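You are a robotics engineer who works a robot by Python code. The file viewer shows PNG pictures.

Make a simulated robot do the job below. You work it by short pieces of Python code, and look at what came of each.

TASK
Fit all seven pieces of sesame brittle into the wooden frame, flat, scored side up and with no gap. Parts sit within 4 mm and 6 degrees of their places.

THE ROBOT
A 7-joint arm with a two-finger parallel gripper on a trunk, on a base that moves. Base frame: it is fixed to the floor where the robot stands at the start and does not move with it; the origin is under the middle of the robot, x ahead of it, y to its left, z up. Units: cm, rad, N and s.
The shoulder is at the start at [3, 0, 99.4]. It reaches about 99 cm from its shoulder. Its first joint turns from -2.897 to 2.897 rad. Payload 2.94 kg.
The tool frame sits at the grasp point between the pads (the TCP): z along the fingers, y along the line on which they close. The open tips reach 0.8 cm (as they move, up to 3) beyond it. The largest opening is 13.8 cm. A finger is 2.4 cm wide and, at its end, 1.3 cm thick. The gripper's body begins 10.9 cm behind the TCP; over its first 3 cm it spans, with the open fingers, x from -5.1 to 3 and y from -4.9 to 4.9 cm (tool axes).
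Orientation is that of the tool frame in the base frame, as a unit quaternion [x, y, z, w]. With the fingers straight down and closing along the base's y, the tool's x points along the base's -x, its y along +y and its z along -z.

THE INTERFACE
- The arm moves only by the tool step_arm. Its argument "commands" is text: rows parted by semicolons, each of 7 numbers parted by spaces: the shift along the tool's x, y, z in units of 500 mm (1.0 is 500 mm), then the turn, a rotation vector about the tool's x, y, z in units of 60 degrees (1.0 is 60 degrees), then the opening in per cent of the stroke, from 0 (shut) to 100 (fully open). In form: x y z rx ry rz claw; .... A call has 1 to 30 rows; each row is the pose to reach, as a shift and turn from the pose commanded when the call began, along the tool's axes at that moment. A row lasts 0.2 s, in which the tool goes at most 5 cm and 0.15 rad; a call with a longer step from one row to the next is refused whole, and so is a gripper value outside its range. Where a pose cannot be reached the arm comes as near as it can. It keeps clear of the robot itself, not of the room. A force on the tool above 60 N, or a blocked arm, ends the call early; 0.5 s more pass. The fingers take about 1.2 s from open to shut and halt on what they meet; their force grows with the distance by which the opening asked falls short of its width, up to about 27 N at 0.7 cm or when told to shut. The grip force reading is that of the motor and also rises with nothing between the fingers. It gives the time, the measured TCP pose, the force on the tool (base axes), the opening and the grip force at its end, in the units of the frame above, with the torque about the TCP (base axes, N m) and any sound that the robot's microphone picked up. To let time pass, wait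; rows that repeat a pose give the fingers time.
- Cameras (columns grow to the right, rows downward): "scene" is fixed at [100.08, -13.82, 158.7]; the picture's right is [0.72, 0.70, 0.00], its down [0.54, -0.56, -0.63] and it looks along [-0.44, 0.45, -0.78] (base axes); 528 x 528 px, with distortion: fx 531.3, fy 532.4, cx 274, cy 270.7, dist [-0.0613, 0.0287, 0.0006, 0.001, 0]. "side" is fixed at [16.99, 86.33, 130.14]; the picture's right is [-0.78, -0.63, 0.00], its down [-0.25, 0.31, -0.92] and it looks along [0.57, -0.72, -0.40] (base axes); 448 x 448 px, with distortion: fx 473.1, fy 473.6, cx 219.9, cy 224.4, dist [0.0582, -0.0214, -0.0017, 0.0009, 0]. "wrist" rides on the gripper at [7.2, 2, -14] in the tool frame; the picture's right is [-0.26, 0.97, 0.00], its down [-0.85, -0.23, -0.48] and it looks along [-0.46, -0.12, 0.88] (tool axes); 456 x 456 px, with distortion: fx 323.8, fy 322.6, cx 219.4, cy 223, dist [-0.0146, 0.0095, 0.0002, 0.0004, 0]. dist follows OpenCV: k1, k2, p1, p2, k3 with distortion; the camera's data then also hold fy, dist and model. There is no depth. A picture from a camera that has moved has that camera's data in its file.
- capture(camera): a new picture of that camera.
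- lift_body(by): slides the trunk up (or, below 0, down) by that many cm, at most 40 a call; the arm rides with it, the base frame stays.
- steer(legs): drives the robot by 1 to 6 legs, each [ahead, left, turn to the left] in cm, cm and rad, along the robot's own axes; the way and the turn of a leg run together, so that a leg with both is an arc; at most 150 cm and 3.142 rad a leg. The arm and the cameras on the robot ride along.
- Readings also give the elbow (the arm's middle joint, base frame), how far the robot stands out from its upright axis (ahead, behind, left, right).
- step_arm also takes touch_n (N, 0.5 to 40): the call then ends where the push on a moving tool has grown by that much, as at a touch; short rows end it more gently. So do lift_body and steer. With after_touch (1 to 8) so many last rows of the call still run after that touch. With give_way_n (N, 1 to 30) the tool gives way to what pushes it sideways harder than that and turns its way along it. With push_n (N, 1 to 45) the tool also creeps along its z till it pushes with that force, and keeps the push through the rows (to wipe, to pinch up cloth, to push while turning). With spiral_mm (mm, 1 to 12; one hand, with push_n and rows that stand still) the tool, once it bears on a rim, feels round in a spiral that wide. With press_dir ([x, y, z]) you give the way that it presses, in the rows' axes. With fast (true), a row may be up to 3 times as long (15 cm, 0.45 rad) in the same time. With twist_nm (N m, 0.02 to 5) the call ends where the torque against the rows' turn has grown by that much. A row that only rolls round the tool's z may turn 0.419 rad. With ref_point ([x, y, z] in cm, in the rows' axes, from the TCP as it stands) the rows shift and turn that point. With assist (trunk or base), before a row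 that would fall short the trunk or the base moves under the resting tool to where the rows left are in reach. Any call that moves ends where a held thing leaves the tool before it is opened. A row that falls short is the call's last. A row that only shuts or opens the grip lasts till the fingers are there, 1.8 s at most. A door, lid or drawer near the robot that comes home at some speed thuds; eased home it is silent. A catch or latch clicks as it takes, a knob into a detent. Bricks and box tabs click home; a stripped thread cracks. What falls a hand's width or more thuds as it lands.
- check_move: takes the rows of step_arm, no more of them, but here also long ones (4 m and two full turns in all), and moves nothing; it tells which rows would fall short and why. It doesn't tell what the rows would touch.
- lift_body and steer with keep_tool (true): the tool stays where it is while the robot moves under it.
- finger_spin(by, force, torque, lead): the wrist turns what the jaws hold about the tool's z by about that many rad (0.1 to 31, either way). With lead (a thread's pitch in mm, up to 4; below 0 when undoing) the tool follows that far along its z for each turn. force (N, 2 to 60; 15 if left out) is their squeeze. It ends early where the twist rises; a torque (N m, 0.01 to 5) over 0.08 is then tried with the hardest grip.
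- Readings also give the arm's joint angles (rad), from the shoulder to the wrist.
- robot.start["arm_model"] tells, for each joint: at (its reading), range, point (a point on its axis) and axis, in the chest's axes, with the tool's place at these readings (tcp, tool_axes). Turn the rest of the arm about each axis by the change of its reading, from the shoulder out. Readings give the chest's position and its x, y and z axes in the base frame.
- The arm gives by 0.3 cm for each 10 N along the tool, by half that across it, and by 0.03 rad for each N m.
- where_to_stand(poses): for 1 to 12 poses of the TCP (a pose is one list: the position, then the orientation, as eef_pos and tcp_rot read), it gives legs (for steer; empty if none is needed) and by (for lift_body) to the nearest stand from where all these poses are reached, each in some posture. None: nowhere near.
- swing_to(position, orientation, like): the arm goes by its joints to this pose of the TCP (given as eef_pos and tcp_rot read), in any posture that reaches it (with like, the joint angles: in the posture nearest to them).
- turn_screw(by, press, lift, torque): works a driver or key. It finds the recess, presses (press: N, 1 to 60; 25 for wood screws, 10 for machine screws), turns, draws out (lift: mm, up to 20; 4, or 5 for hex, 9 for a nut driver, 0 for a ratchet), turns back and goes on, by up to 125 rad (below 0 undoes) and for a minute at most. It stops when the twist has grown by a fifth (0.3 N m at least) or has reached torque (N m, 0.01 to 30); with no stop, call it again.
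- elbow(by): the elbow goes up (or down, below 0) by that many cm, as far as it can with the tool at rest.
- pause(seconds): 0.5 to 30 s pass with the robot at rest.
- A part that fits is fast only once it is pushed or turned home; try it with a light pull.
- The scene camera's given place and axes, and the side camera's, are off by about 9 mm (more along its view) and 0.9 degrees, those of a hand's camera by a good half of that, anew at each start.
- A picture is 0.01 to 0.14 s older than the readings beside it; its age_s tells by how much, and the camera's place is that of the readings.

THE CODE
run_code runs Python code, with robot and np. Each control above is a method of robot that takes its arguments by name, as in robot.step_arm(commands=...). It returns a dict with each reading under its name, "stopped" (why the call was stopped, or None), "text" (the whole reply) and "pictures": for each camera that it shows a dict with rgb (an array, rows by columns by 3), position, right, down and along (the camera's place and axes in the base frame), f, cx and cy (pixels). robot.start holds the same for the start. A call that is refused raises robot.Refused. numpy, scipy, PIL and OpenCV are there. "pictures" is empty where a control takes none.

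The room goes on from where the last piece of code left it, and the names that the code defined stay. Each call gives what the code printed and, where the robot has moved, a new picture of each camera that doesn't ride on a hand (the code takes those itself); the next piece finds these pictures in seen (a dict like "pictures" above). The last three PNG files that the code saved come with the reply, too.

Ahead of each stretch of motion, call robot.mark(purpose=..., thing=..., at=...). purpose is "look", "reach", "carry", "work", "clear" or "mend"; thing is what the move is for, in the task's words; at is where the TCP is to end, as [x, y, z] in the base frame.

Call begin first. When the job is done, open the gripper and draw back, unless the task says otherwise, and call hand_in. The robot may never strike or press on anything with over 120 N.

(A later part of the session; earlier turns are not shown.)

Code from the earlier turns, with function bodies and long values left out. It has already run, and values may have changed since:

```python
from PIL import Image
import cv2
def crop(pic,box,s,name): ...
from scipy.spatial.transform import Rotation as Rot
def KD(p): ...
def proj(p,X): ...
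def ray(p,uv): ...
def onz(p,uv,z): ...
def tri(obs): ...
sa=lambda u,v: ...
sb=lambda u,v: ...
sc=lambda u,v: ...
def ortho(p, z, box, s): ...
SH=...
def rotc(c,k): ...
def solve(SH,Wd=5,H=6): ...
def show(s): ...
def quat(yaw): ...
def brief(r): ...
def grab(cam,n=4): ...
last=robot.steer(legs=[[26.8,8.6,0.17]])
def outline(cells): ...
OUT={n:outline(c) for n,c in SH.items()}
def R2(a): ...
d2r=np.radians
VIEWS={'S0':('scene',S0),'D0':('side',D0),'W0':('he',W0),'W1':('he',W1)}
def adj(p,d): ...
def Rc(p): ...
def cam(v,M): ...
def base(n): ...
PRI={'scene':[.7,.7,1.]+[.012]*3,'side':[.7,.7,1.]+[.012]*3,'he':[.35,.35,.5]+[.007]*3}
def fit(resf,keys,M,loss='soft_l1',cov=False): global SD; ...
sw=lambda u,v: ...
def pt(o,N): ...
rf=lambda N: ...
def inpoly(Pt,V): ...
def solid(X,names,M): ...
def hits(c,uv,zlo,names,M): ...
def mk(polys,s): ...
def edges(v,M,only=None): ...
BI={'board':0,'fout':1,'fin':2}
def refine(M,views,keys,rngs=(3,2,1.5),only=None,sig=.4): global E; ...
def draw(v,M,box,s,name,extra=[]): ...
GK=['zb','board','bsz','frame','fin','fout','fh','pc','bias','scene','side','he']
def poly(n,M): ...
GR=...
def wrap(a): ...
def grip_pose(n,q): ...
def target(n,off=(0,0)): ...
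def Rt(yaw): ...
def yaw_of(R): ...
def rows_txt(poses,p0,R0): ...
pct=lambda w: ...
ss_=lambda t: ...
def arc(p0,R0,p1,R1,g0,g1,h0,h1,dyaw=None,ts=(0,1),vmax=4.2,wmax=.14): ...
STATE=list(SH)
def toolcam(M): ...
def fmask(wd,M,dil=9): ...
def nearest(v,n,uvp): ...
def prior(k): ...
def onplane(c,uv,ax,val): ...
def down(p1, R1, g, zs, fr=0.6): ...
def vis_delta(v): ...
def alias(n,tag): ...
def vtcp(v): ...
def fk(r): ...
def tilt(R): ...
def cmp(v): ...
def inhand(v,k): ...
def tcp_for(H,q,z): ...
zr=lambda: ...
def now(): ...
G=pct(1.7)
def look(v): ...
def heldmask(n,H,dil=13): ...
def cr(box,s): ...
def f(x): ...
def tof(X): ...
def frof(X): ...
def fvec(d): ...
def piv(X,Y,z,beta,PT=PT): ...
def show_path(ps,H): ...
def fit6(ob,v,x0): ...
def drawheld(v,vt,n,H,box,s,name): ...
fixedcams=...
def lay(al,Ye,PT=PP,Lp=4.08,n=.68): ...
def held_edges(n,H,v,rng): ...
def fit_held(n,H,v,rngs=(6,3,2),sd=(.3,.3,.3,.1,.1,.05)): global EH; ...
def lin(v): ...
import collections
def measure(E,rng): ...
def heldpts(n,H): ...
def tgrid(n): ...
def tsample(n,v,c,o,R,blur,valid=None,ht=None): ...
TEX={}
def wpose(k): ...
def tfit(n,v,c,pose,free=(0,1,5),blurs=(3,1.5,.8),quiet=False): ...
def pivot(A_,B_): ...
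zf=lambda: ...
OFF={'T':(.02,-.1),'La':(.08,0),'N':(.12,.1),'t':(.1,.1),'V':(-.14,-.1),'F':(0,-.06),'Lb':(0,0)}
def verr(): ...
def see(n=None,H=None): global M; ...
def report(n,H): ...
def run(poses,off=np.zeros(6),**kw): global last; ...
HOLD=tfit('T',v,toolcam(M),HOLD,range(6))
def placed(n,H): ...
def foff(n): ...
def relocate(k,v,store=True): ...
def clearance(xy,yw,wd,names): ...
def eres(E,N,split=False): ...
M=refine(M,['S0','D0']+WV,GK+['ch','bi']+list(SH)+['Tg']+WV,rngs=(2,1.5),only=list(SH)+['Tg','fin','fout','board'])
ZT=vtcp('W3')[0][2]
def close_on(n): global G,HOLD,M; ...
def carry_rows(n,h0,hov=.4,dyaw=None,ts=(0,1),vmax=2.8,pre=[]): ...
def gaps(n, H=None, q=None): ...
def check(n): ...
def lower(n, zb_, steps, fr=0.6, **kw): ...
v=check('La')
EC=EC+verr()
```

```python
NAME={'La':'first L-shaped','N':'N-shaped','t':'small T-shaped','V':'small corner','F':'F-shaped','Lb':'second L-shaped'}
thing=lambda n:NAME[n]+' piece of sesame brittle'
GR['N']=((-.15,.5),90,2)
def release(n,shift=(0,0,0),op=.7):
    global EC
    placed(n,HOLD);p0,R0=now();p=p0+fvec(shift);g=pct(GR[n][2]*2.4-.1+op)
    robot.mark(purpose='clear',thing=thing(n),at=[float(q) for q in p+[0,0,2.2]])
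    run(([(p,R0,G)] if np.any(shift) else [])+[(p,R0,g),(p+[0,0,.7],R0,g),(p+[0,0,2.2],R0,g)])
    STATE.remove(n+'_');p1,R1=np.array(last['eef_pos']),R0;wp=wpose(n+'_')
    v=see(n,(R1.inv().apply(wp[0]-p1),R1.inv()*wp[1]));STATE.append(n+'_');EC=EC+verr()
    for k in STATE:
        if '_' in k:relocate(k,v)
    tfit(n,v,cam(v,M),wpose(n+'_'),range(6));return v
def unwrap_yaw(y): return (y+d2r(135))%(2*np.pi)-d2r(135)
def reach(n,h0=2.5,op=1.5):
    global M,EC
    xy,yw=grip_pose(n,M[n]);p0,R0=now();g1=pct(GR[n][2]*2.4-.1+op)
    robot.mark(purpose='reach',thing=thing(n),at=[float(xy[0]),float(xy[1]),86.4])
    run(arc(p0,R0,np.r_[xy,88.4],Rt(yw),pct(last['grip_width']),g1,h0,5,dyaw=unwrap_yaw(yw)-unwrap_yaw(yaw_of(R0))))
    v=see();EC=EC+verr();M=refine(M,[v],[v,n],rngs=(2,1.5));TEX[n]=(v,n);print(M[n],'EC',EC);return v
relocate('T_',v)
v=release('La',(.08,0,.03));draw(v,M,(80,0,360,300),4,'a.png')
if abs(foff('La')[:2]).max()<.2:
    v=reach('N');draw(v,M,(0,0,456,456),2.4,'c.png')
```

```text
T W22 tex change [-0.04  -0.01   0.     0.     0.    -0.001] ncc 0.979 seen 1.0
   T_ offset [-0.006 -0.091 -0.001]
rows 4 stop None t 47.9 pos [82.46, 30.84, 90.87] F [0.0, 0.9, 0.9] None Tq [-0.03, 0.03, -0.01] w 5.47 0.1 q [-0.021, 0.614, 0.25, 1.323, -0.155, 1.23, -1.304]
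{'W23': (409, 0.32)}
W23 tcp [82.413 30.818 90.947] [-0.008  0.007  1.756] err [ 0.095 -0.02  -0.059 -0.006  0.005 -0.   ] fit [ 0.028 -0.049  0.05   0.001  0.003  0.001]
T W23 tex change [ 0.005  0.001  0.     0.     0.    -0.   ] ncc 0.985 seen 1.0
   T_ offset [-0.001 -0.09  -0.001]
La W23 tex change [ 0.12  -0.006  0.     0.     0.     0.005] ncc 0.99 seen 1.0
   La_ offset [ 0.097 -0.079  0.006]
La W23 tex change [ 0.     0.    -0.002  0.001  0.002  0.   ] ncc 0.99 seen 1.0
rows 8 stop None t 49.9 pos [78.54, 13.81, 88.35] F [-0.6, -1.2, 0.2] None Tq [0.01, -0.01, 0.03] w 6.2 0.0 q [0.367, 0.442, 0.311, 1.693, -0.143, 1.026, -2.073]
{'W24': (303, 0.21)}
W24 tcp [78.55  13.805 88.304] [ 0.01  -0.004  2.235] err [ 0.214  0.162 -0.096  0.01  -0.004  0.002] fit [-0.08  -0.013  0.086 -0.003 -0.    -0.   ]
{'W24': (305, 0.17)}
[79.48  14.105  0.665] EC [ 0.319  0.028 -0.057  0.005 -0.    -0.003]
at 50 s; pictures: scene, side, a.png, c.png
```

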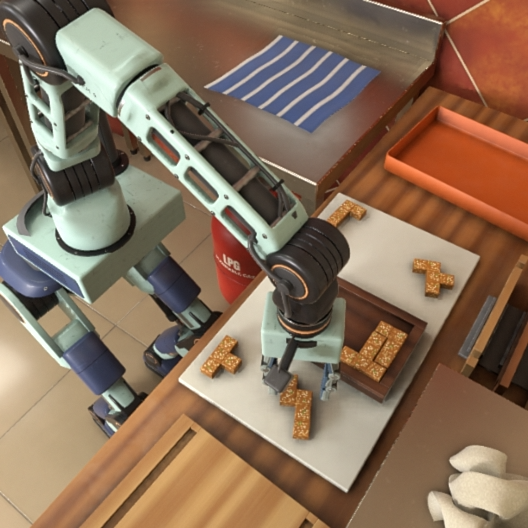

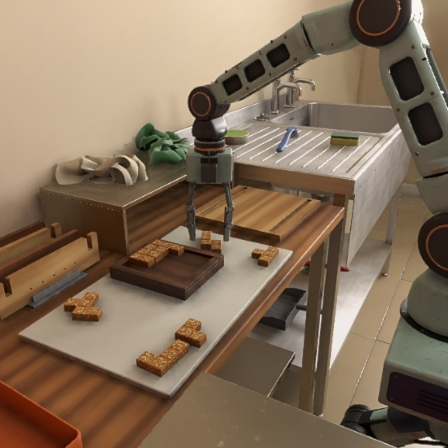

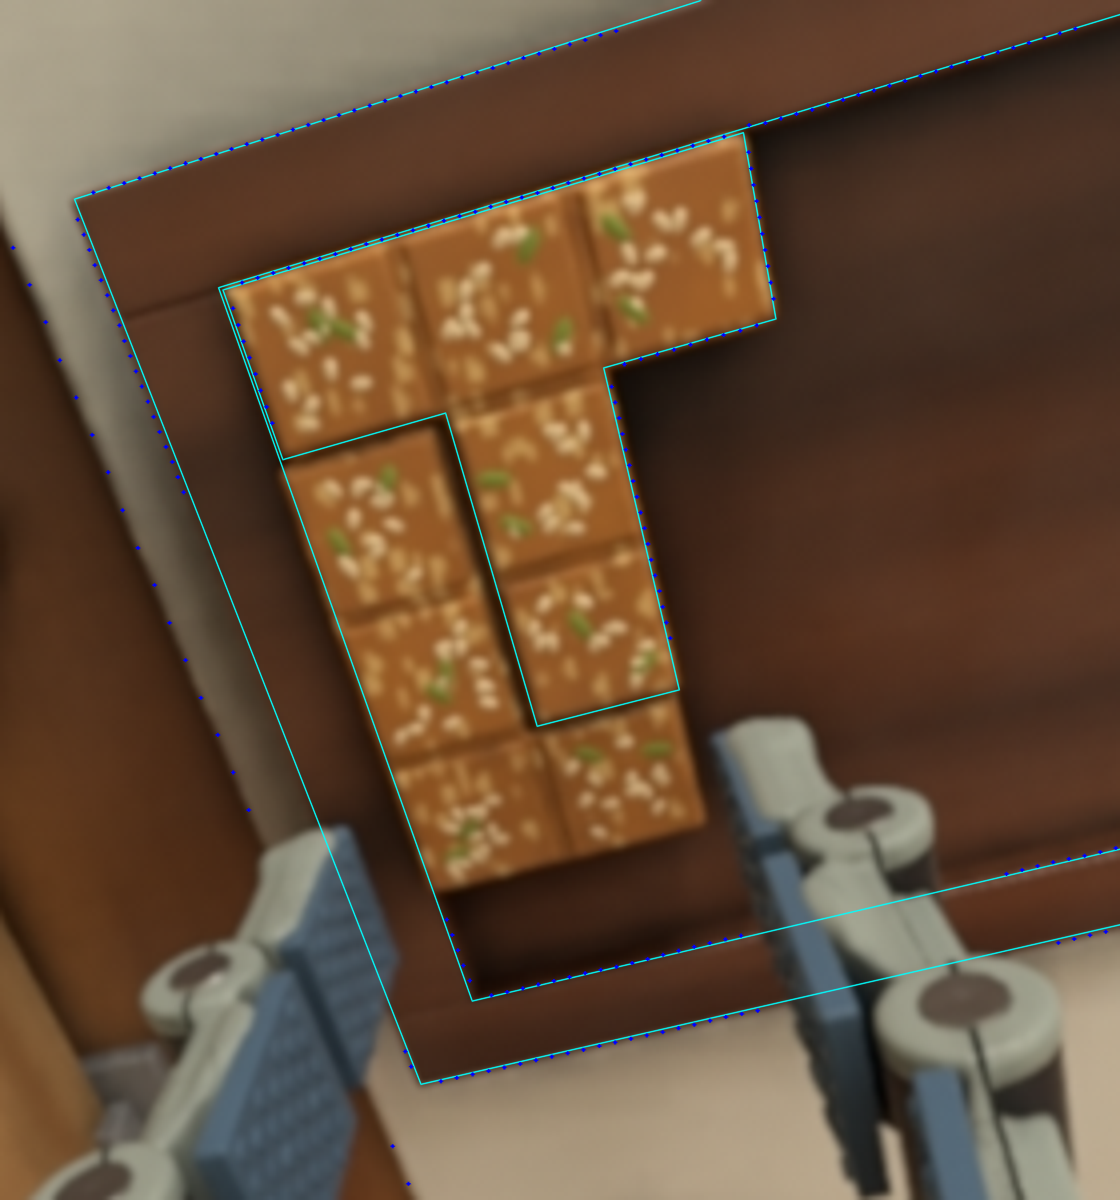

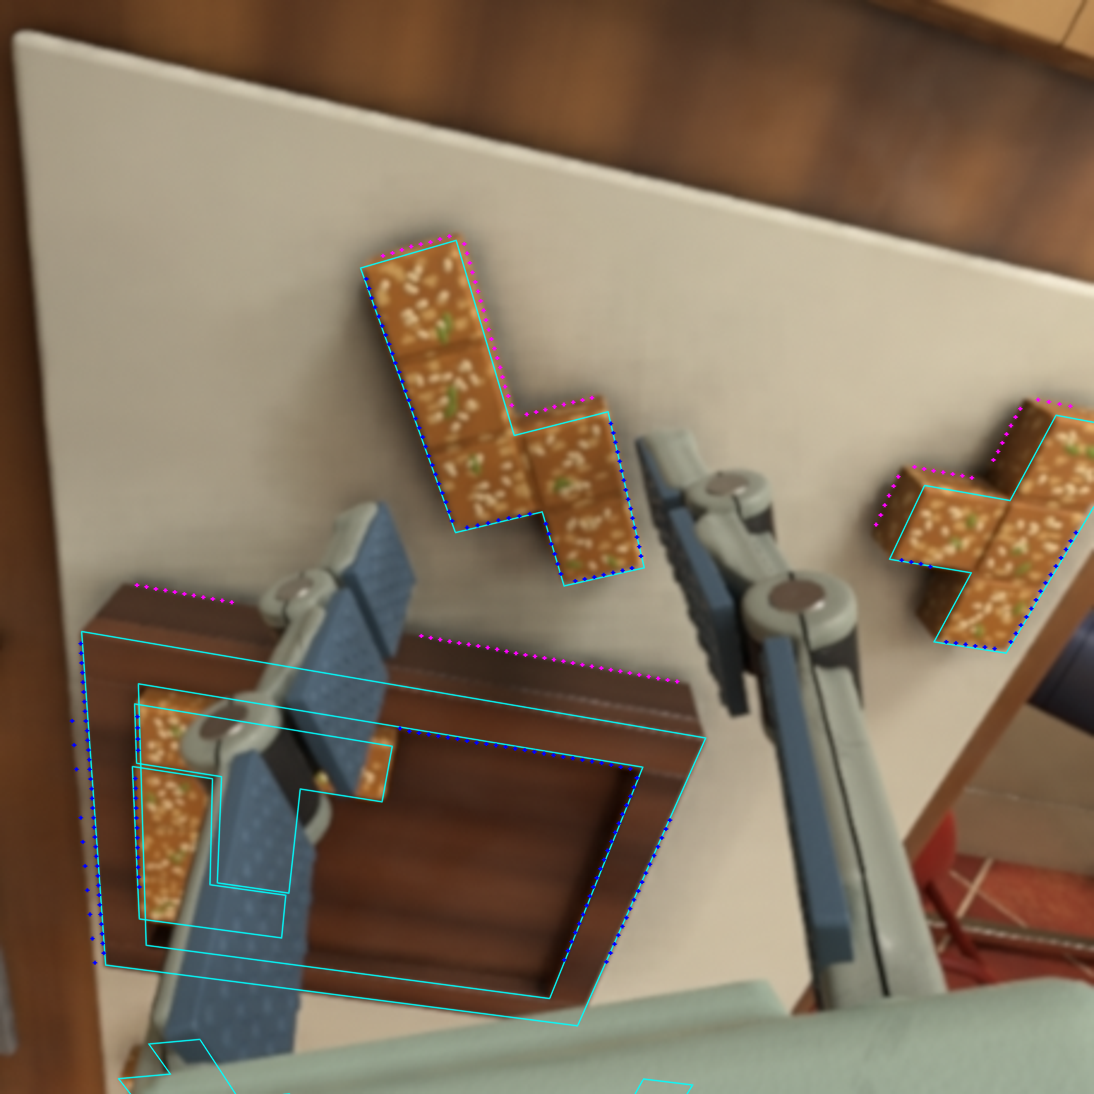

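```python
NEU=np.array([.06,-.07,.03,0,.002,-.002])
def relax(f): 
    global EC
    o=f*(EC-NEU);EC=EC-o;return o
def pick(n,tip=.42):
    global EC
    xy,yw=grip_pose(n,M[n]);p0,R0=now();z=ZT+tip
    run(down(xy,Rt(yw),pct(last['grip_width']),list(p0[2]+(z-p0[2])*np.array([.2,.55,.85,1]))),off=relax(.5))
    v=see();EC=EC+verr();p0,R0=now();print(clearance(p0[:2],yaw_of(R0),last['grip_width'],[k for k in STATE if '_' not in k]))
    v=close_on(n);EC=EC+verr();return v
def carry(n,**kw):
    global EC
    p1,R1=tcp_for(HOLD,target(n,OFF[n]),zf()+.3);p0,R0=now()
    robot.mark(purpose='carry',thing=thing(n),at=[float(q) for q in p1])
    ps=carry_rows(n,3.5,dyaw=unwrap_yaw(yaw_of(R1))-unwrap_yaw(yaw_of(R0)),pre=[.4,1.3,2.6],**kw)
    ck=robot.check_move(commands=rows_txt(ps,p0,R0))['text']
    assert 'every row' in ck,ck
    run(ps,off=relax(1));v=check(n);EC=EC+verr();print('EC',EC);return v
OFF['N']=(.06,.02);print(gaps('N',q=target('N',OFF['N'])))
v=pick('N');v=carry('N');draw(v,M,(0,0,456,456),2.4,'c.png')
```

```text
{'+XLa_': 0.155, '+Xfin': 0.151, '+Yfin': 0.125, '-YLa_': 0.224}
rows 4 stop None t 51.2 pos [78.44, 13.58, 86.42] F [0.8, -0.4, -0.2] None Tq [-0.05, 0.0, 0.0] w 6.2 0.0 q [0.361, 0.466, 0.302, 1.716, -0.157, 0.986, -2.063]
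{'W25': (285, 0.21)}
W25 tcp [78.345 13.574 86.396] [ 0.001 -0.     2.233] err [ 0.031 -0.075 -0.067  0.001 -0.    -0.002] fit [ 0.107  0.023  0.011 -0.    -0.001 -0.001]
{(-1, 'N'): 0.74, (1, 'N'): 0.79}
rows 1 stop None t 52.2 pos [78.17, 13.62, 86.43] F [0.1, 1.3, -0.6] [-0.35, -0.03, 0.03] Tq [0.0, 0.03, 0.0] w 4.69 20.6 q [0.361, 0.464, 0.302, 1.714, -0.157, 0.99, -2.063]
{'W26': (171, 0.22)}
W26 tcp [78.363 13.573 86.442] [0.001 0.001 2.233] err [ 0.018 -0.001  0.046  0.     0.002  0.   ] fit [ 0.031 -0.078  0.058  0.    -0.    -0.   ]
N W26 tex change [ 0.017 -0.002  0.     0.     0.    -0.001] ncc 0.967 seen 0.97
hold [ 0.286 -1.223  3.381]
N W26 tex change [ 0.002  0.001 -0.004 -0.002 -0.001 -0.001] ncc 0.967 seen 0.97
rows 16 stop None t 55.7 pos [78.29, 31.27, 90.05] F [0.5, -0.2, -0.2] None Tq [-0.01, -0.03, 0.01] w 4.69 20.9 q [0.188, 0.562, 0.574, 1.518, -0.318, 1.152, -2.709]
{'W27': (356, 0.34)}
W27 tcp [78.44  31.426 90.038] [ 0.008 -0.002 -2.96 ] err [ 0.148  0.075 -0.14   0.009 -0.003 -0.   ] fit [ 0.153 -0.064  0.002 -0.001 -0.002 -0.   ]
N W27 tex change [-0.018 -0.001  0.004  0.002 -0.003 -0.001] ncc 0.905 seen 0.97
N offset from nominal [0.236 0.094 1.609] want (0.06, 0.02) turn [ 0.008 -0.005 -0.   ]
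{'+XLa_': -0.021, '+Xfin': -0.026, '+Yfin': 0.05, '-YLa_': 0.296}
EC [ 0.208  0.005 -0.11   0.009 -0.001 -0.002]
at 56 s; pictures: scene, side, c.png
```

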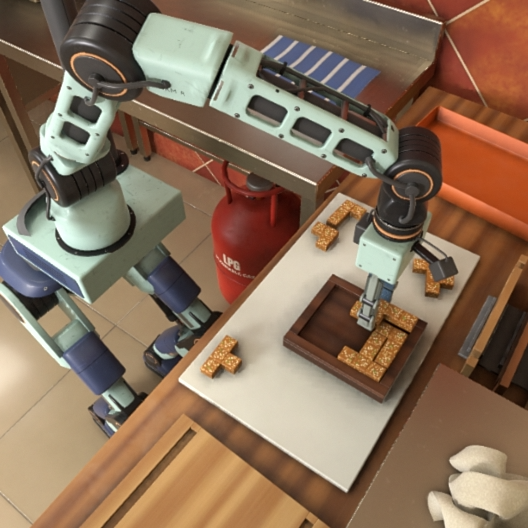

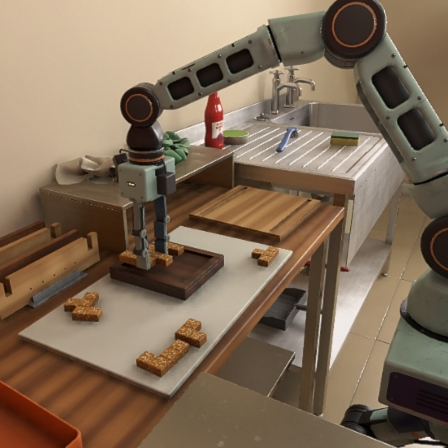

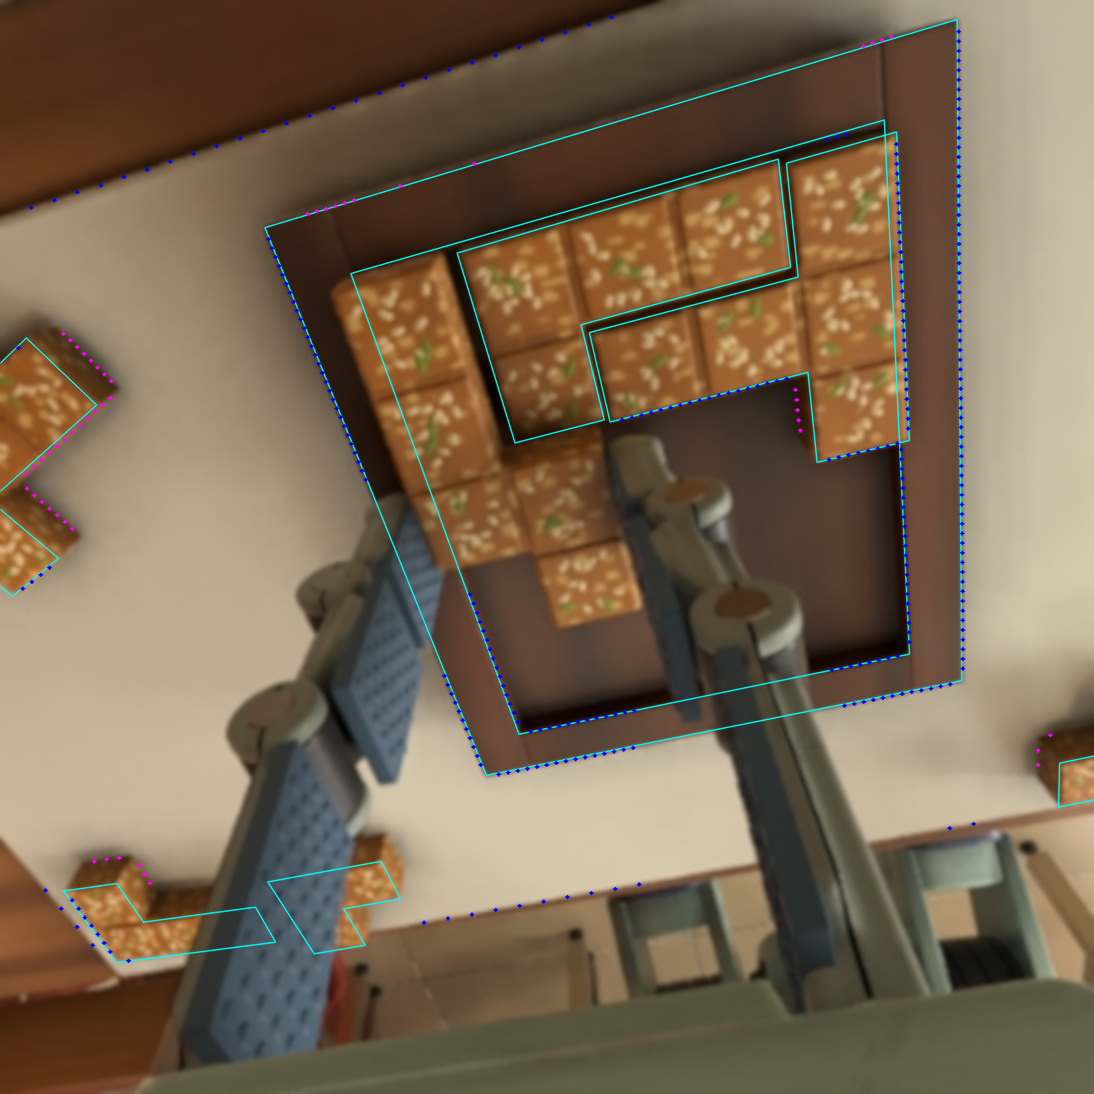

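```python
for k in('T_','La_'):relocate(k,v,False)
def insert(n,off,zend,f=.7,touch=2.5):
    global EC
    p1,R1=tcp_for(HOLD,target(n,off),zf()+zend);p0,R0=now()
    zs=[p0[2]-.08]+list(p0[2]+(p1[2]-p0[2])*np.array([.22,.45,.7,.88,1]))
    run([(np.r_[p1[:2],z],R1,G) for z in zs],off=relax(f),touch_n=touch)
    v=check(n);e=verr()
    if last['stopped']:e[2]=NEU[2]-EC[2]
    EC=EC+e;print('EC',EC);return v
def ztouch(): return M['fd'][0]-(HOLD[0][2]-3.10)   # underside height at which a tip meets the rim
print(ztouch())
v=insert('N',(0,-.02),ztouch()+.04);draw(v,M,(100,30,420,330),3.6,'c.png')
```

```text
T W27 tex change [-0.038 -0.038  0.     0.     0.    -0.   ] ncc 0.961 seen 1.0
   T_ offset [-0.045 -0.121 -0.001]
La W27 tex change [-0.037 -0.034  0.     0.     0.     0.   ] ncc 0.962 seen 1.0
   La_ offset [ 0.054 -0.106  0.006]
0.32924822729627057
rows 6 stop stopped in row 6: the force on the tool changed by as much as was asked; the commanded pose now lies on the row's line, as far along as the tool got t 57.5 pos [78.19, 31.23, 89.16] F [0.3, 0.3, -0.4] None Tq [-0.01, 0.02, -0.01] w 4.69 20.7 q [0.183, 0.574, 0.569, 1.525, -0.325, 1.143, -2.702]
{'W28': (370, 0.37)}
W28 tcp [78.325 31.394 89.145] [ 0.002  0.005 -2.96 ] err [ 0.085  0.093  0.338  0.002  0.003 -0.   ] fit [ 0.172 -0.019 -0.086 -0.002 -0.002 -0.003]
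N W28 tex change [-0.017 -0.001  0.002  0.002 -0.003 -0.001] ncc 0.904 seen 0.97
N offset from nominal [0.09  0.066 0.704] want (0.06, 0.02) turn [ 0.003  0.003 -0.   ]
{'+XLa_': 0.125, '+Xfin': 0.12, '+Yfin': 0.078, '-YLa_': 0.268}
EC [ 0.189  0.046  0.03   0.005  0.004 -0.003]
at 57 s; pictures: scene, side, c.png
```

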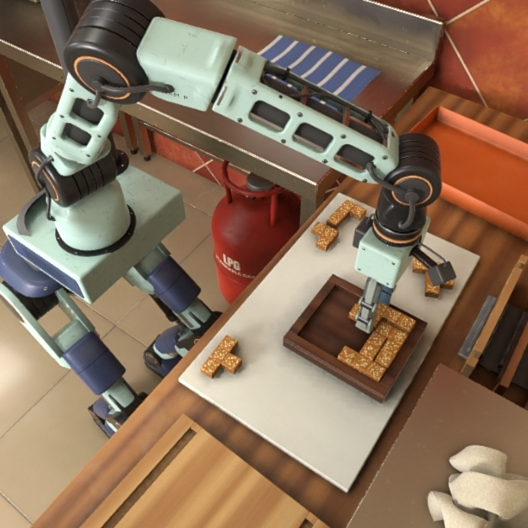

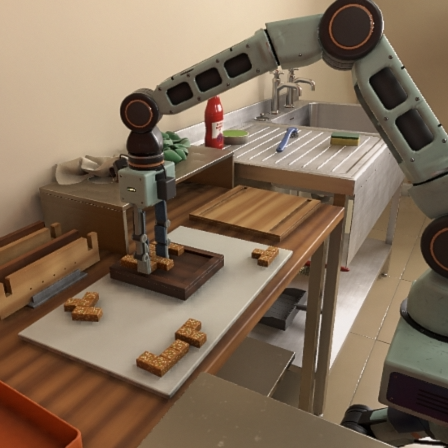

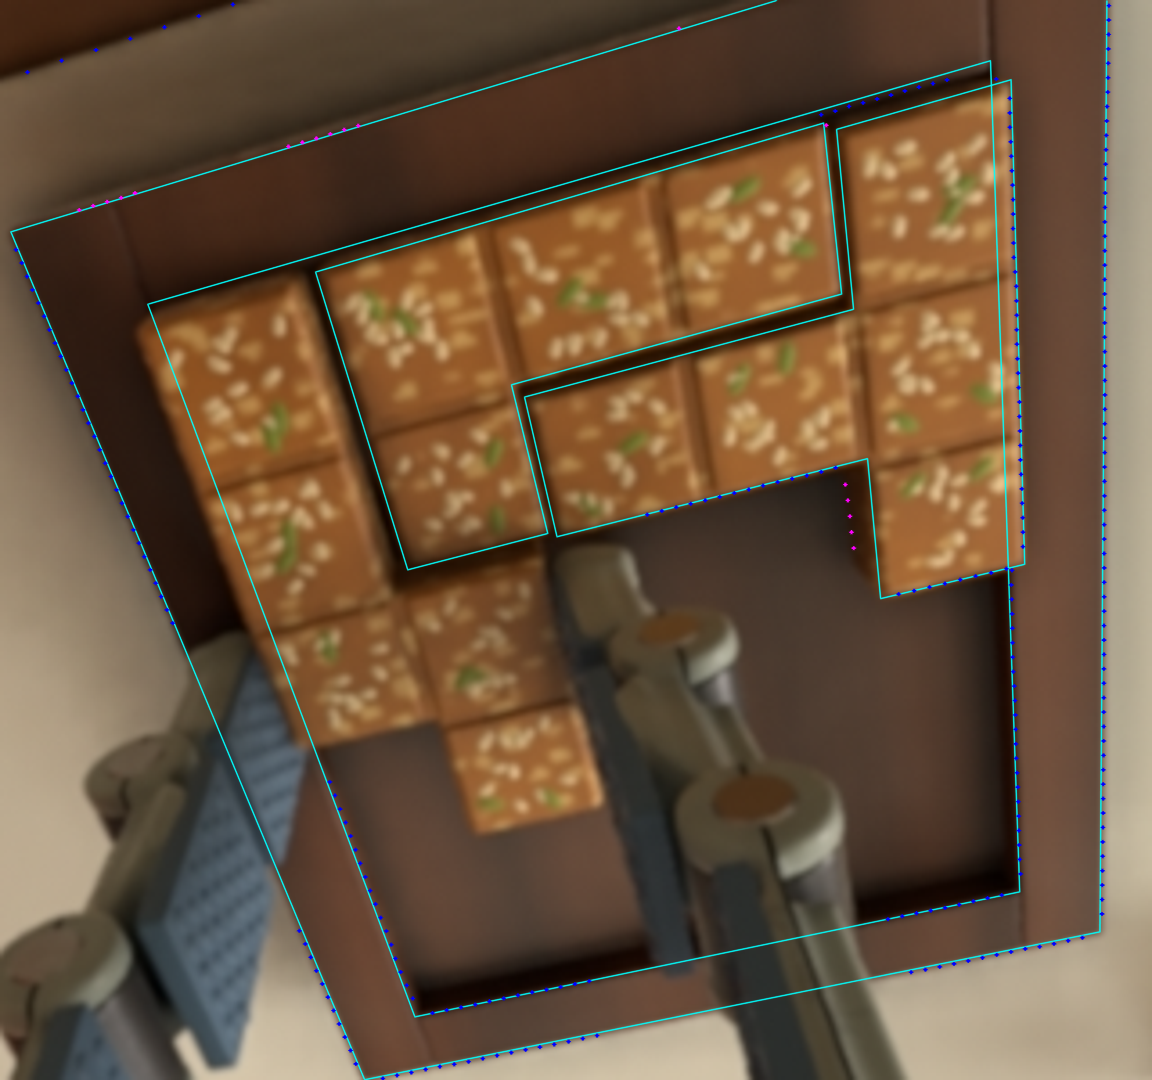

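```python
def nudge_down(n,dxy,zend,touch=2.5,dyaw=0):
    global EC
    p0,R0=now();d,_=report(n,HOLD);dz=zend-d[2];R1=Rot.from_euler('z',dyaw)*R0
    run([(p0+fvec([dxy[0],dxy[1],dz*u]),R1,G) for u in(0,.3,.6,.85,1)],touch_n=touch)
    v=check(n);e=verr()
    if last['stopped']:e[2]=NEU[2]-EC[2]
    EC=EC+e;print('EC',EC);return v
v=nudge_down('N',(-.11,-.11),.36);draw(v,M,(100,30,420,330),3.6,'c.png')
for k in('T_','La_'):relocate(k,v,False)
```

```text
N offset from nominal [0.09  0.066 0.704] want (0.06, 0.02) turn [ 0.003  0.003 -0.   ]
rows 5 stop None t 58.9 pos [78.18, 31.18, 88.66] F [-0.3, -0.1, 0.9] None Tq [0.04, 0.02, 0.0] w 4.69 20.3 q [0.187, 0.576, 0.569, 1.534, -0.326, 1.131, -2.702]
{'W29': (357, 0.3)}
W29 tcp [78.287 31.28  88.797] [ 0.003  0.004 -2.959] err [ 0.05   0.014 -0.004  0.001 -0.001  0.   ] fit [ 0.154 -0.001 -0.03  -0.003 -0.001 -0.001]
N W29 tex change [-0.017 -0.001  0.001  0.002 -0.003 -0.001] ncc 0.904 seen 0.97
N offset from nominal [ 0.036 -0.035  0.358] want (0.06, 0.02) turn [ 0.004  0.002 -0.   ]
{'+XLa_': 0.179, '+Xfin': 0.175, '+Yfin': 0.18, '-YLa_': 0.169}
EC [ 0.239  0.059  0.026  0.006  0.003 -0.002]
T W29 tex change [-0.022 -0.033  0.     0.     0.     0.   ] ncc 0.955 seen 1.0
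   T_ offset [-0.028 -0.119 -0.   ]
La W29 tex change [-0.021 -0.029  0.     0.     0.    -0.   ] ncc 0.977 seen 1.0
   La_ offset [ 0.071 -0.104  0.006]
at 59 s; pictures: scene, side, c.png
```

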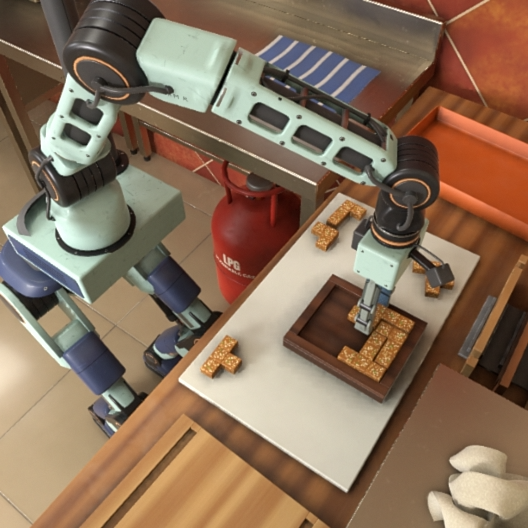

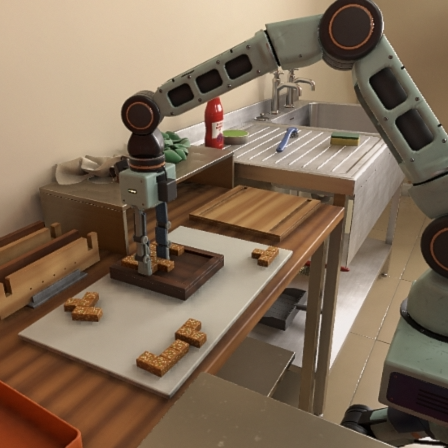

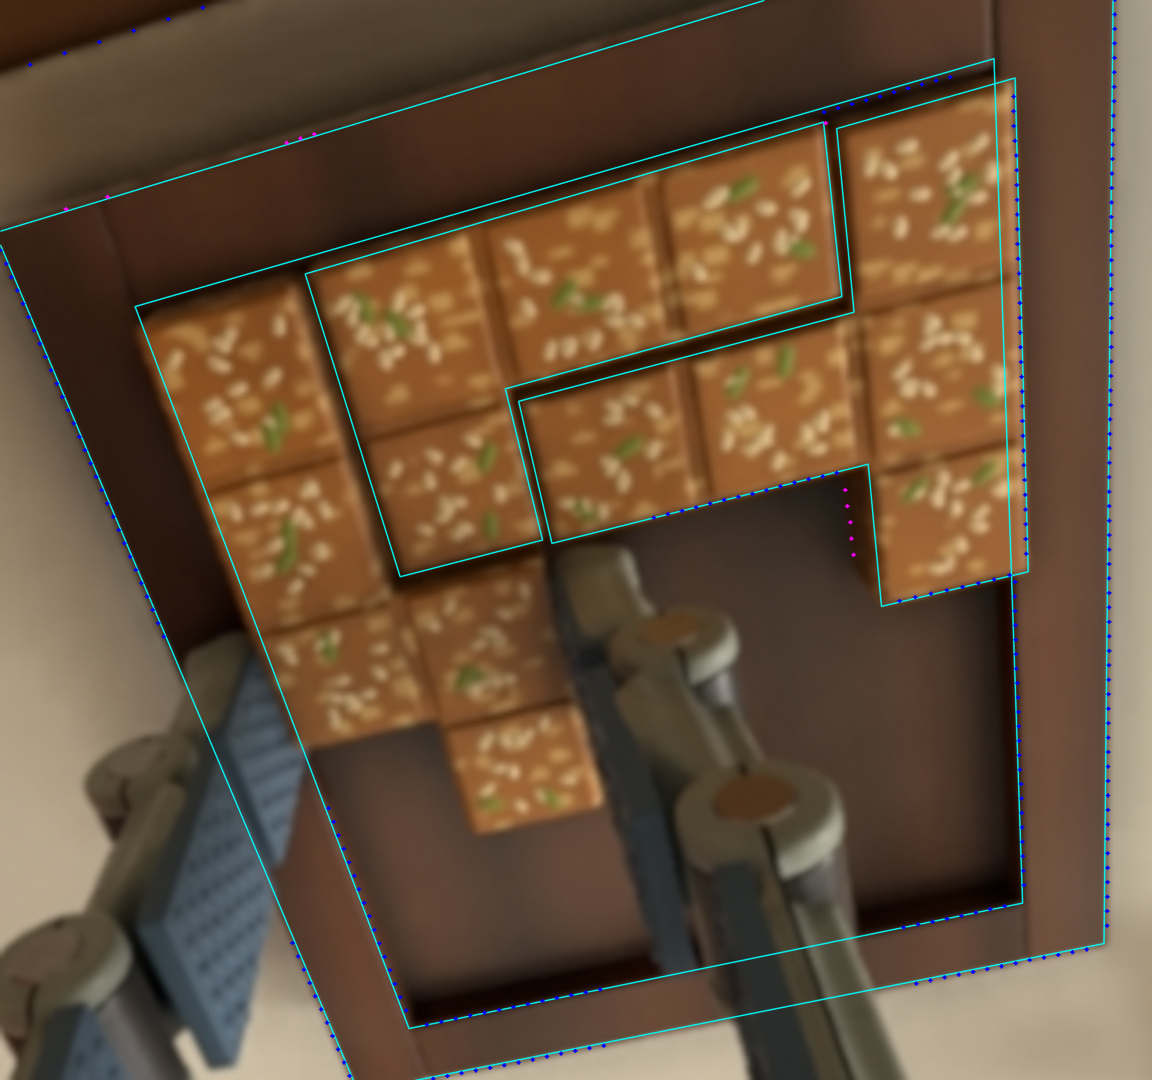

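```python
GR['t']=((.12,-.5),90,2)
v=release('N',(.02,.09,.02));draw(v,M,(100,30,420,330),3.6,'a.png')
if abs(foff('N')[:2]).max()<.2:
    v=reach('t');draw(v,M,(0,0,456,456),2.4,'c.png')
    for k in('T_','La_','N_'):
        try:relocate(k,v,False)
        except Exception as ex:print(ex)
```

```text
rows 4 stop None t 60.2 pos [78.18, 31.13, 90.95] F [0.3, -0.3, 0.6] None Tq [-0.03, -0.01, -0.02] w 5.45 0.0 q [0.192, 0.555, 0.578, 1.503, -0.312, 1.18, -2.716]
{'W30': (347, 0.29)}
W30 tcp [78.381 31.199 90.903] [ 0.004  0.003 -2.96 ] err [ 0.091 -0.173 -0.114  0.001 -0.001 -0.   ] fit [ 0.08  -0.107 -0.019 -0.003 -0.002  0.001]
T W30 tex change [-0.035 -0.036  0.     0.     0.    -0.001] ncc 0.963 seen 1.0
   T_ offset [-0.042 -0.119 -0.001]
La W30 tex change [-0.029 -0.033  0.     0.     0.    -0.   ] ncc 0.981 seen 1.0
   La_ offset [ 0.062 -0.106  0.005]
N W30 tex change [-0.005 -0.062  0.     0.     0.    -0.006] ncc 0.913 seen 1.0
   N_ offset [ 0.019 -0.095 -0.006]
N W30 tex change [-0.001 -0.    -0.002  0.005  0.002 -0.   ] ncc 0.913 seen 1.0
rows 14 stop None t 63.5 pos [66.39, 9.77, 88.67] F [-0.4, -0.3, -0.4] None Tq [0.03, 0.0, 0.01] w 6.05 0.0 q [0.456, 0.134, 0.265, 2.105, -0.051, 0.911, -1.784]
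{'W31': (122, 0.16)}
W31 tcp [66.413  9.809 88.658] [-0.006  0.002  1.792] err [-0.104 -0.147  0.258 -0.006  0.002  0.002] fit [ 0.05   0.121  0.072 -0.001 -0.     0.001]
{'W31': (120, 0.12)}
[65.267  9.956  0.221] EC [ 0.226 -0.261  0.17   0.001  0.005 -0.   ]
T W31 tex change [ 0.127  0.09   0.     0.     0.    -0.003] ncc 0.873 seen 0.62
   T_ offset [ 0.1   -0.054 -0.005]
La W31 tex change [ 0.171  0.11   0.     0.     0.    -0.004] ncc 0.824 seen 0.08
   La_ offset [ 0.25  -0.028  0.001]
numpy/_core/_methods.py:222: RuntimeWarning: Degrees of freedom <= 0 for slice
  ret = _var(a, axis=axis, dtype=dtype, out=out, ddof=ddof,
numpy/_core/_methods.py:180: RuntimeWarning: invalid value encountered in divide
  arrmean = um.true_divide(arrmean, div, out=arrmean,
numpy/_core/_methods.py:214: RuntimeWarning: invalid value encountered in scalar divide
  ret = ret.dtype.type(ret / rcount)
numpy/_core/fromnumeric.py:3860: RuntimeWarning: Mean of empty slice.
  return _methods._mean(a, axis=axis, dtype=dtype,
numpy/_core/_methods.py:144: RuntimeWarning: invalid value encountered in scalar divide
  ret = ret.dtype.type(ret / rcount)
N W31 tex change [0. 0. 0. 0. 0. 0.] ncc nan seen 0.0
   N_ offset [ 0.019 -0.095 -0.006]
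at 63 s; pictures: scene, side, a.png, c.png
```

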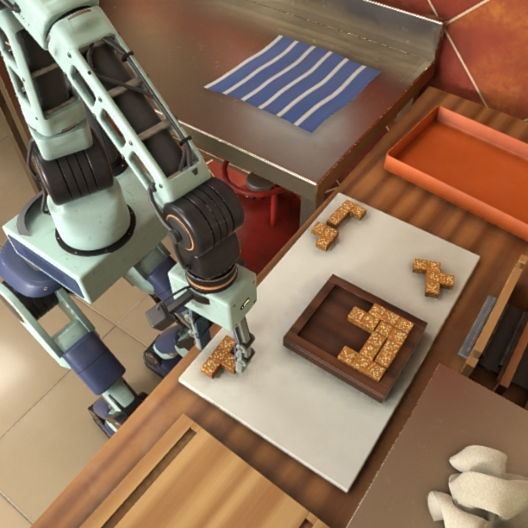

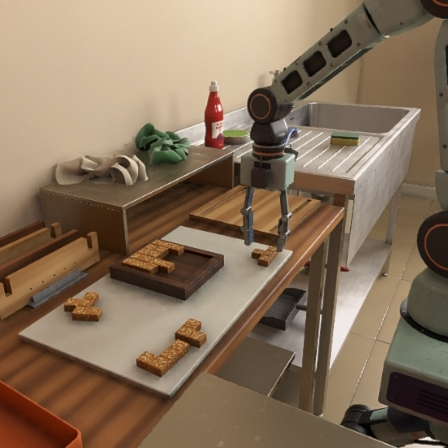

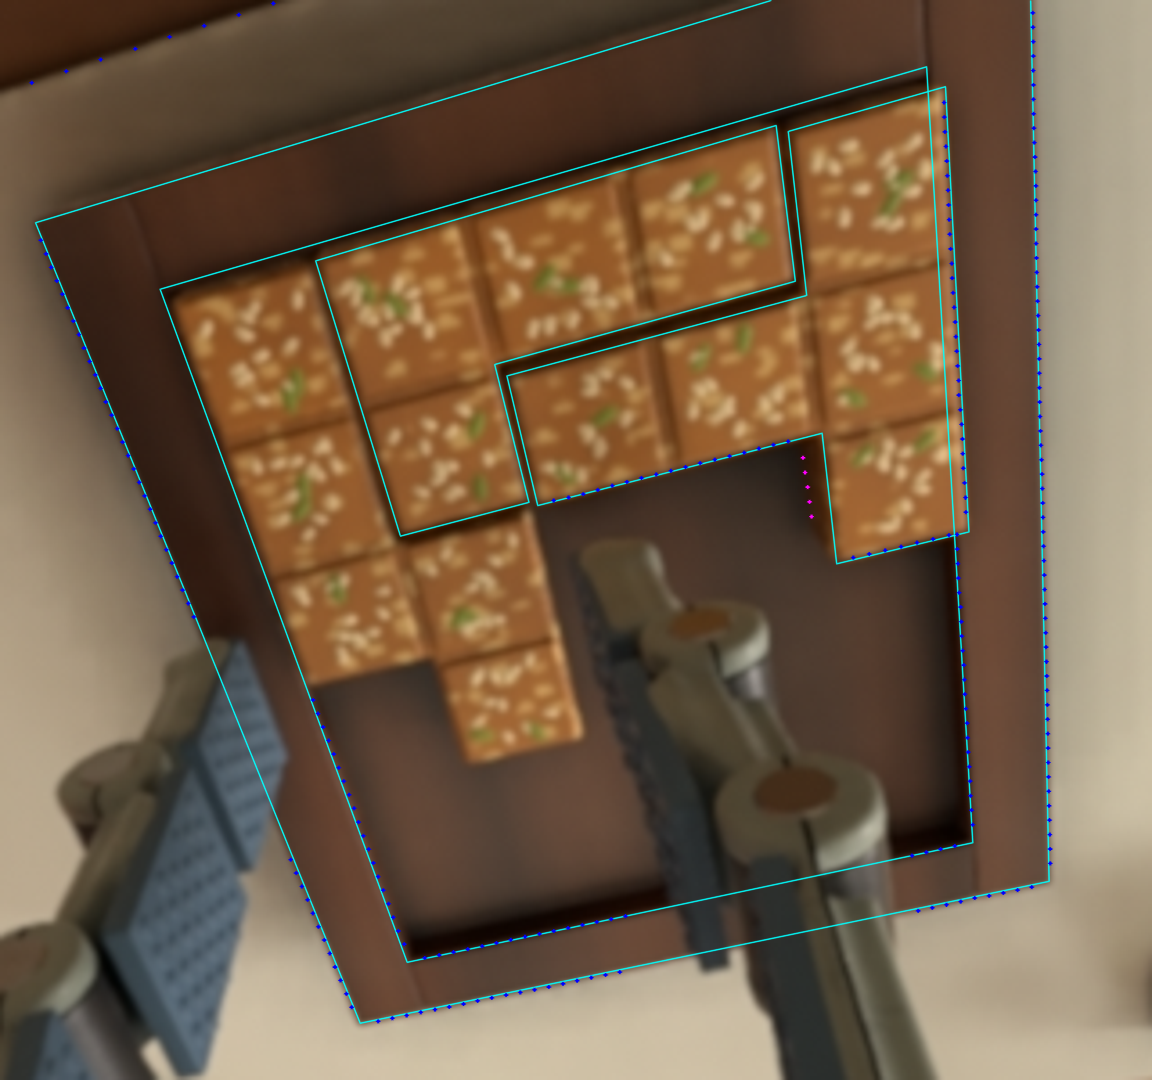

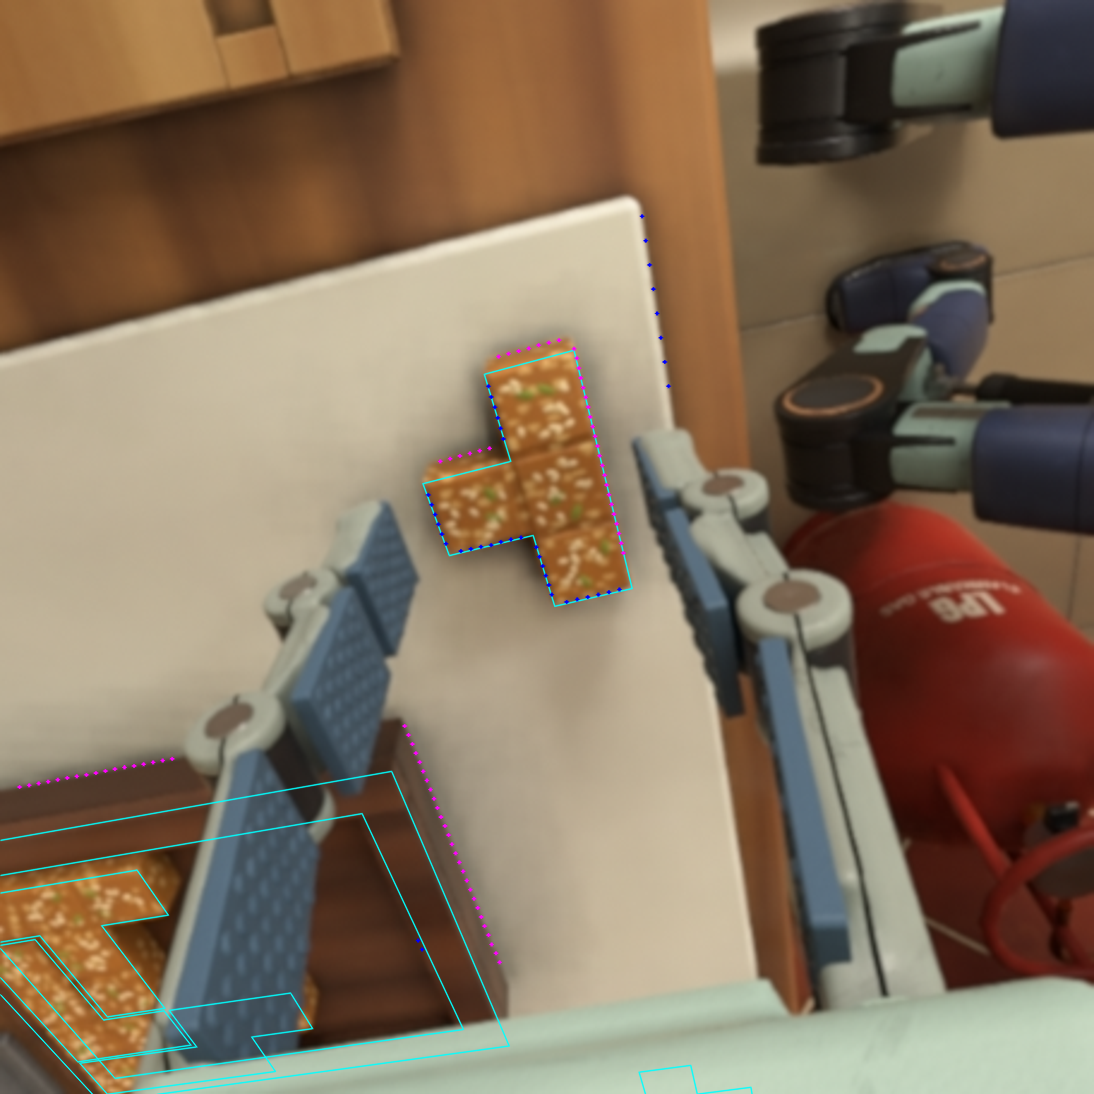

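```python
import warnings;warnings.filterwarnings('ignore')
WV=['W1','W2','W3','W5','W6','W7','W8','W9','W11','W15','W16','W20','W23','W24','W27','W30','W31']
for v_ in WV:PRI[v_]=[.07]*3+[.0015]*3
M=refine(M,['S0','D0']+WV,GK+['ch','bi']+list(SH)+WV,rngs=(2,1.5),only=list(SH)+['fin','fout','board'])
for k in GK+['ch','bi']:print(k,M[k],SD[k])
acc=collections.defaultdict(list)
for e in E: acc[(e['n'] if e['n'] in BI else 'pc',e['i'] if e['n'] in('fin','fout','board') else 0,bool(e['front']))]+=list(eres([e],M))
for k in sorted(acc):print(k,len(acc[k]),round(np.median(acc[k]),2))
for v_,ks in(('W23',['T_','La_']),('W30',['T_','La_','N_'])):
    for k in ks:relocate(k,v_)
ZT=vtcp('W3')[0][2];print(ZT,toolcam(M)['position'])
fixedcams(8)
for k in['T_','La_','N_']:relocate(k,'S8',False)
def fortho(v,z,s=50,half=(9.5,8.5)):
    xs=half[0]-np.arange(int(2*half[0]*s))/s;ys=half[1]-np.arange(int(2*half[1]*s))/s
    X,Y=np.meshgrid(xs,ys,indexing='ij');Pw=np.c_[np.c_[X.ravel(),Y.ravel()]@R2(M['frame'][2]).T+M['frame'][:2],np.full(X.size,zr()+z)]
    uv=proj(cam(v,M),Pw).astype(np.float32).reshape(*X.shape,2)
    return cv2.remap(VIEWS[v][1]['img'],uv[...,0],uv[...,1],cv2.INTER_CUBIC),xs,ys
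for v_,f in(('W12','a'),('W30','b')):
    im,xs,ys=fortho(v_,0);im=np.clip(255*(np.clip(im,0,255)/255)**.6,0,255).astype(np.uint8)
    for x in(-7.25,7.25):im[int(round((9.5-x)*50)),::6]=(0,255,255)
    for y in(-6.05,6.05):im[::6,int(round((8.5-y)*50))]=(0,255,255)
    Image.fromarray(im).save(f+'.png')
```

```text
{'S0': (306, 0.18), 'D0': (151, 0.22), 'W1': (389, 0.26), 'W2': (259, 0.12), 'W3': (270, 0.17), 'W5': (301, 0.2), 'W6': (304, 0.2), 'W7': (279, 0.18), 'W8': (256, 0.21), 'W9': (264, 0.19), 'W11': (313, 0.17), 'W15': (266, 0.16), 'W16': (329, 0.21), 'W20': (283, 0.21), 'W23': (314, 0.2), 'W24': (280, 0.15), 'W27': (277, 0.24), 'W30': (269, 0.27), 'W31': (123, 0.12)}
zb [83.054] [0.063]
board [73.214 30.319  0.189] [0.032 0.034 0.001]
bsz [30.01  50.037] [0.046 0.082]
frame [77.945 27.649  0.184] [0.031 0.029 0.001]
fin [14.693 12.168] [0.025 0.022]
fout [17.625 15.187] [0.027 0.024]
fh [2.627] [0.01]
pc [2.402 0.065 1.365] [0.004 0.003 0.034]
bias [-0.04   0.134  0.42  -0.127] [0.067 0.047 0.044 0.034]
scene [ 0.591  0.183  1.421 -0.015 -0.008 -0.011] [0.117 0.114 0.131 0.001 0.001 0.001]
side [-0.018 -0.539 -1.397 -0.008 -0.002 -0.   ] [0.141 0.167 0.184 0.001 0.002 0.001]
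he [ 0.041 -0.723 -1.055  0.002  0.007  0.001] [0.033 0.038 0.059 0.    0.001 0.001]
ch [ 0.246 -0.045 -0.026  0.096] [0.02  0.008 0.011 0.036]
bi [0.08  0.027] [0.007 0.013]
('board', 0, False) 53 0.02
('board', 1, False) 212 0.01
('board', 2, False) 27 0.01
('board', 3, False) 36 -0.04
('fin', 0, False) 8 -0.17
('fin', 0, True) 264 -0.25
('fin', 1, False) 15 -0.05
('fin', 1, True) 108 -0.53
('fin', 2, False) 345 0.01
('fin', 2, True) 135 0.45
('fin', 3, False) 33 -0.04
('fin', 3, True) 475 0.07
('fout', 0, False) 255 0.13
('fout', 0, True) 221 0.01
('fout', 1, False) 179 -0.17
('fout', 1, True) 16 -0.07
('fout', 2, False) 375 -0.14
('fout', 2, True) 18 0.13
('fout', 3, False) 531 0.07
('fout', 3, True) 66 -0.11
('pc', 0, False) 977 -0.02
('pc', 0, True) 884 0.02
T W23 tex change [-0.037  0.031  0.     0.     0.     0.   ] ncc 0.984 seen 1.0
   T_ offset [-0.042 -0.095 -0.002]
La W23 tex change [-0.037  0.039  0.     0.     0.     0.001] ncc 0.99 seen 1.0
   La_ offset [ 0.062 -0.086  0.005]
T W30 tex change [-0.021 -0.033  0.     0.     0.    -0.001] ncc 0.963 seen 1.0
   T_ offset [-0.068 -0.123 -0.002]
La W30 tex change [-0.017 -0.029  0.     0.     0.    -0.001] ncc 0.981 seen 1.0
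   La_ offset [ 0.04  -0.111  0.005]
N W30 tex change [-0.053  0.017  0.     0.     0.    -0.001] ncc 0.912 seen 1.0
   N_ offset [ 0.009 -0.096 -0.008]
86.04045097428053 [  8.219   2.317 -14.422]
T S8 tex change [0.044 0.064 0.    0.    0.    0.001] ncc 0.893 seen 1.0
   T_ offset [-0.013 -0.069 -0.001]
La S8 tex change [ 0.046  0.068  0.     0.     0.    -0.001] ncc 0.885 seen 1.0
   La_ offset [ 0.098 -0.053  0.004]
N S8 tex change [0.034 0.061 0.    0.    0.    0.003] ncc 0.815 seen 1.0
   N_ offset [ 0.054 -0.042 -0.006]
at 63 s; pictures: a.png, b.png
```

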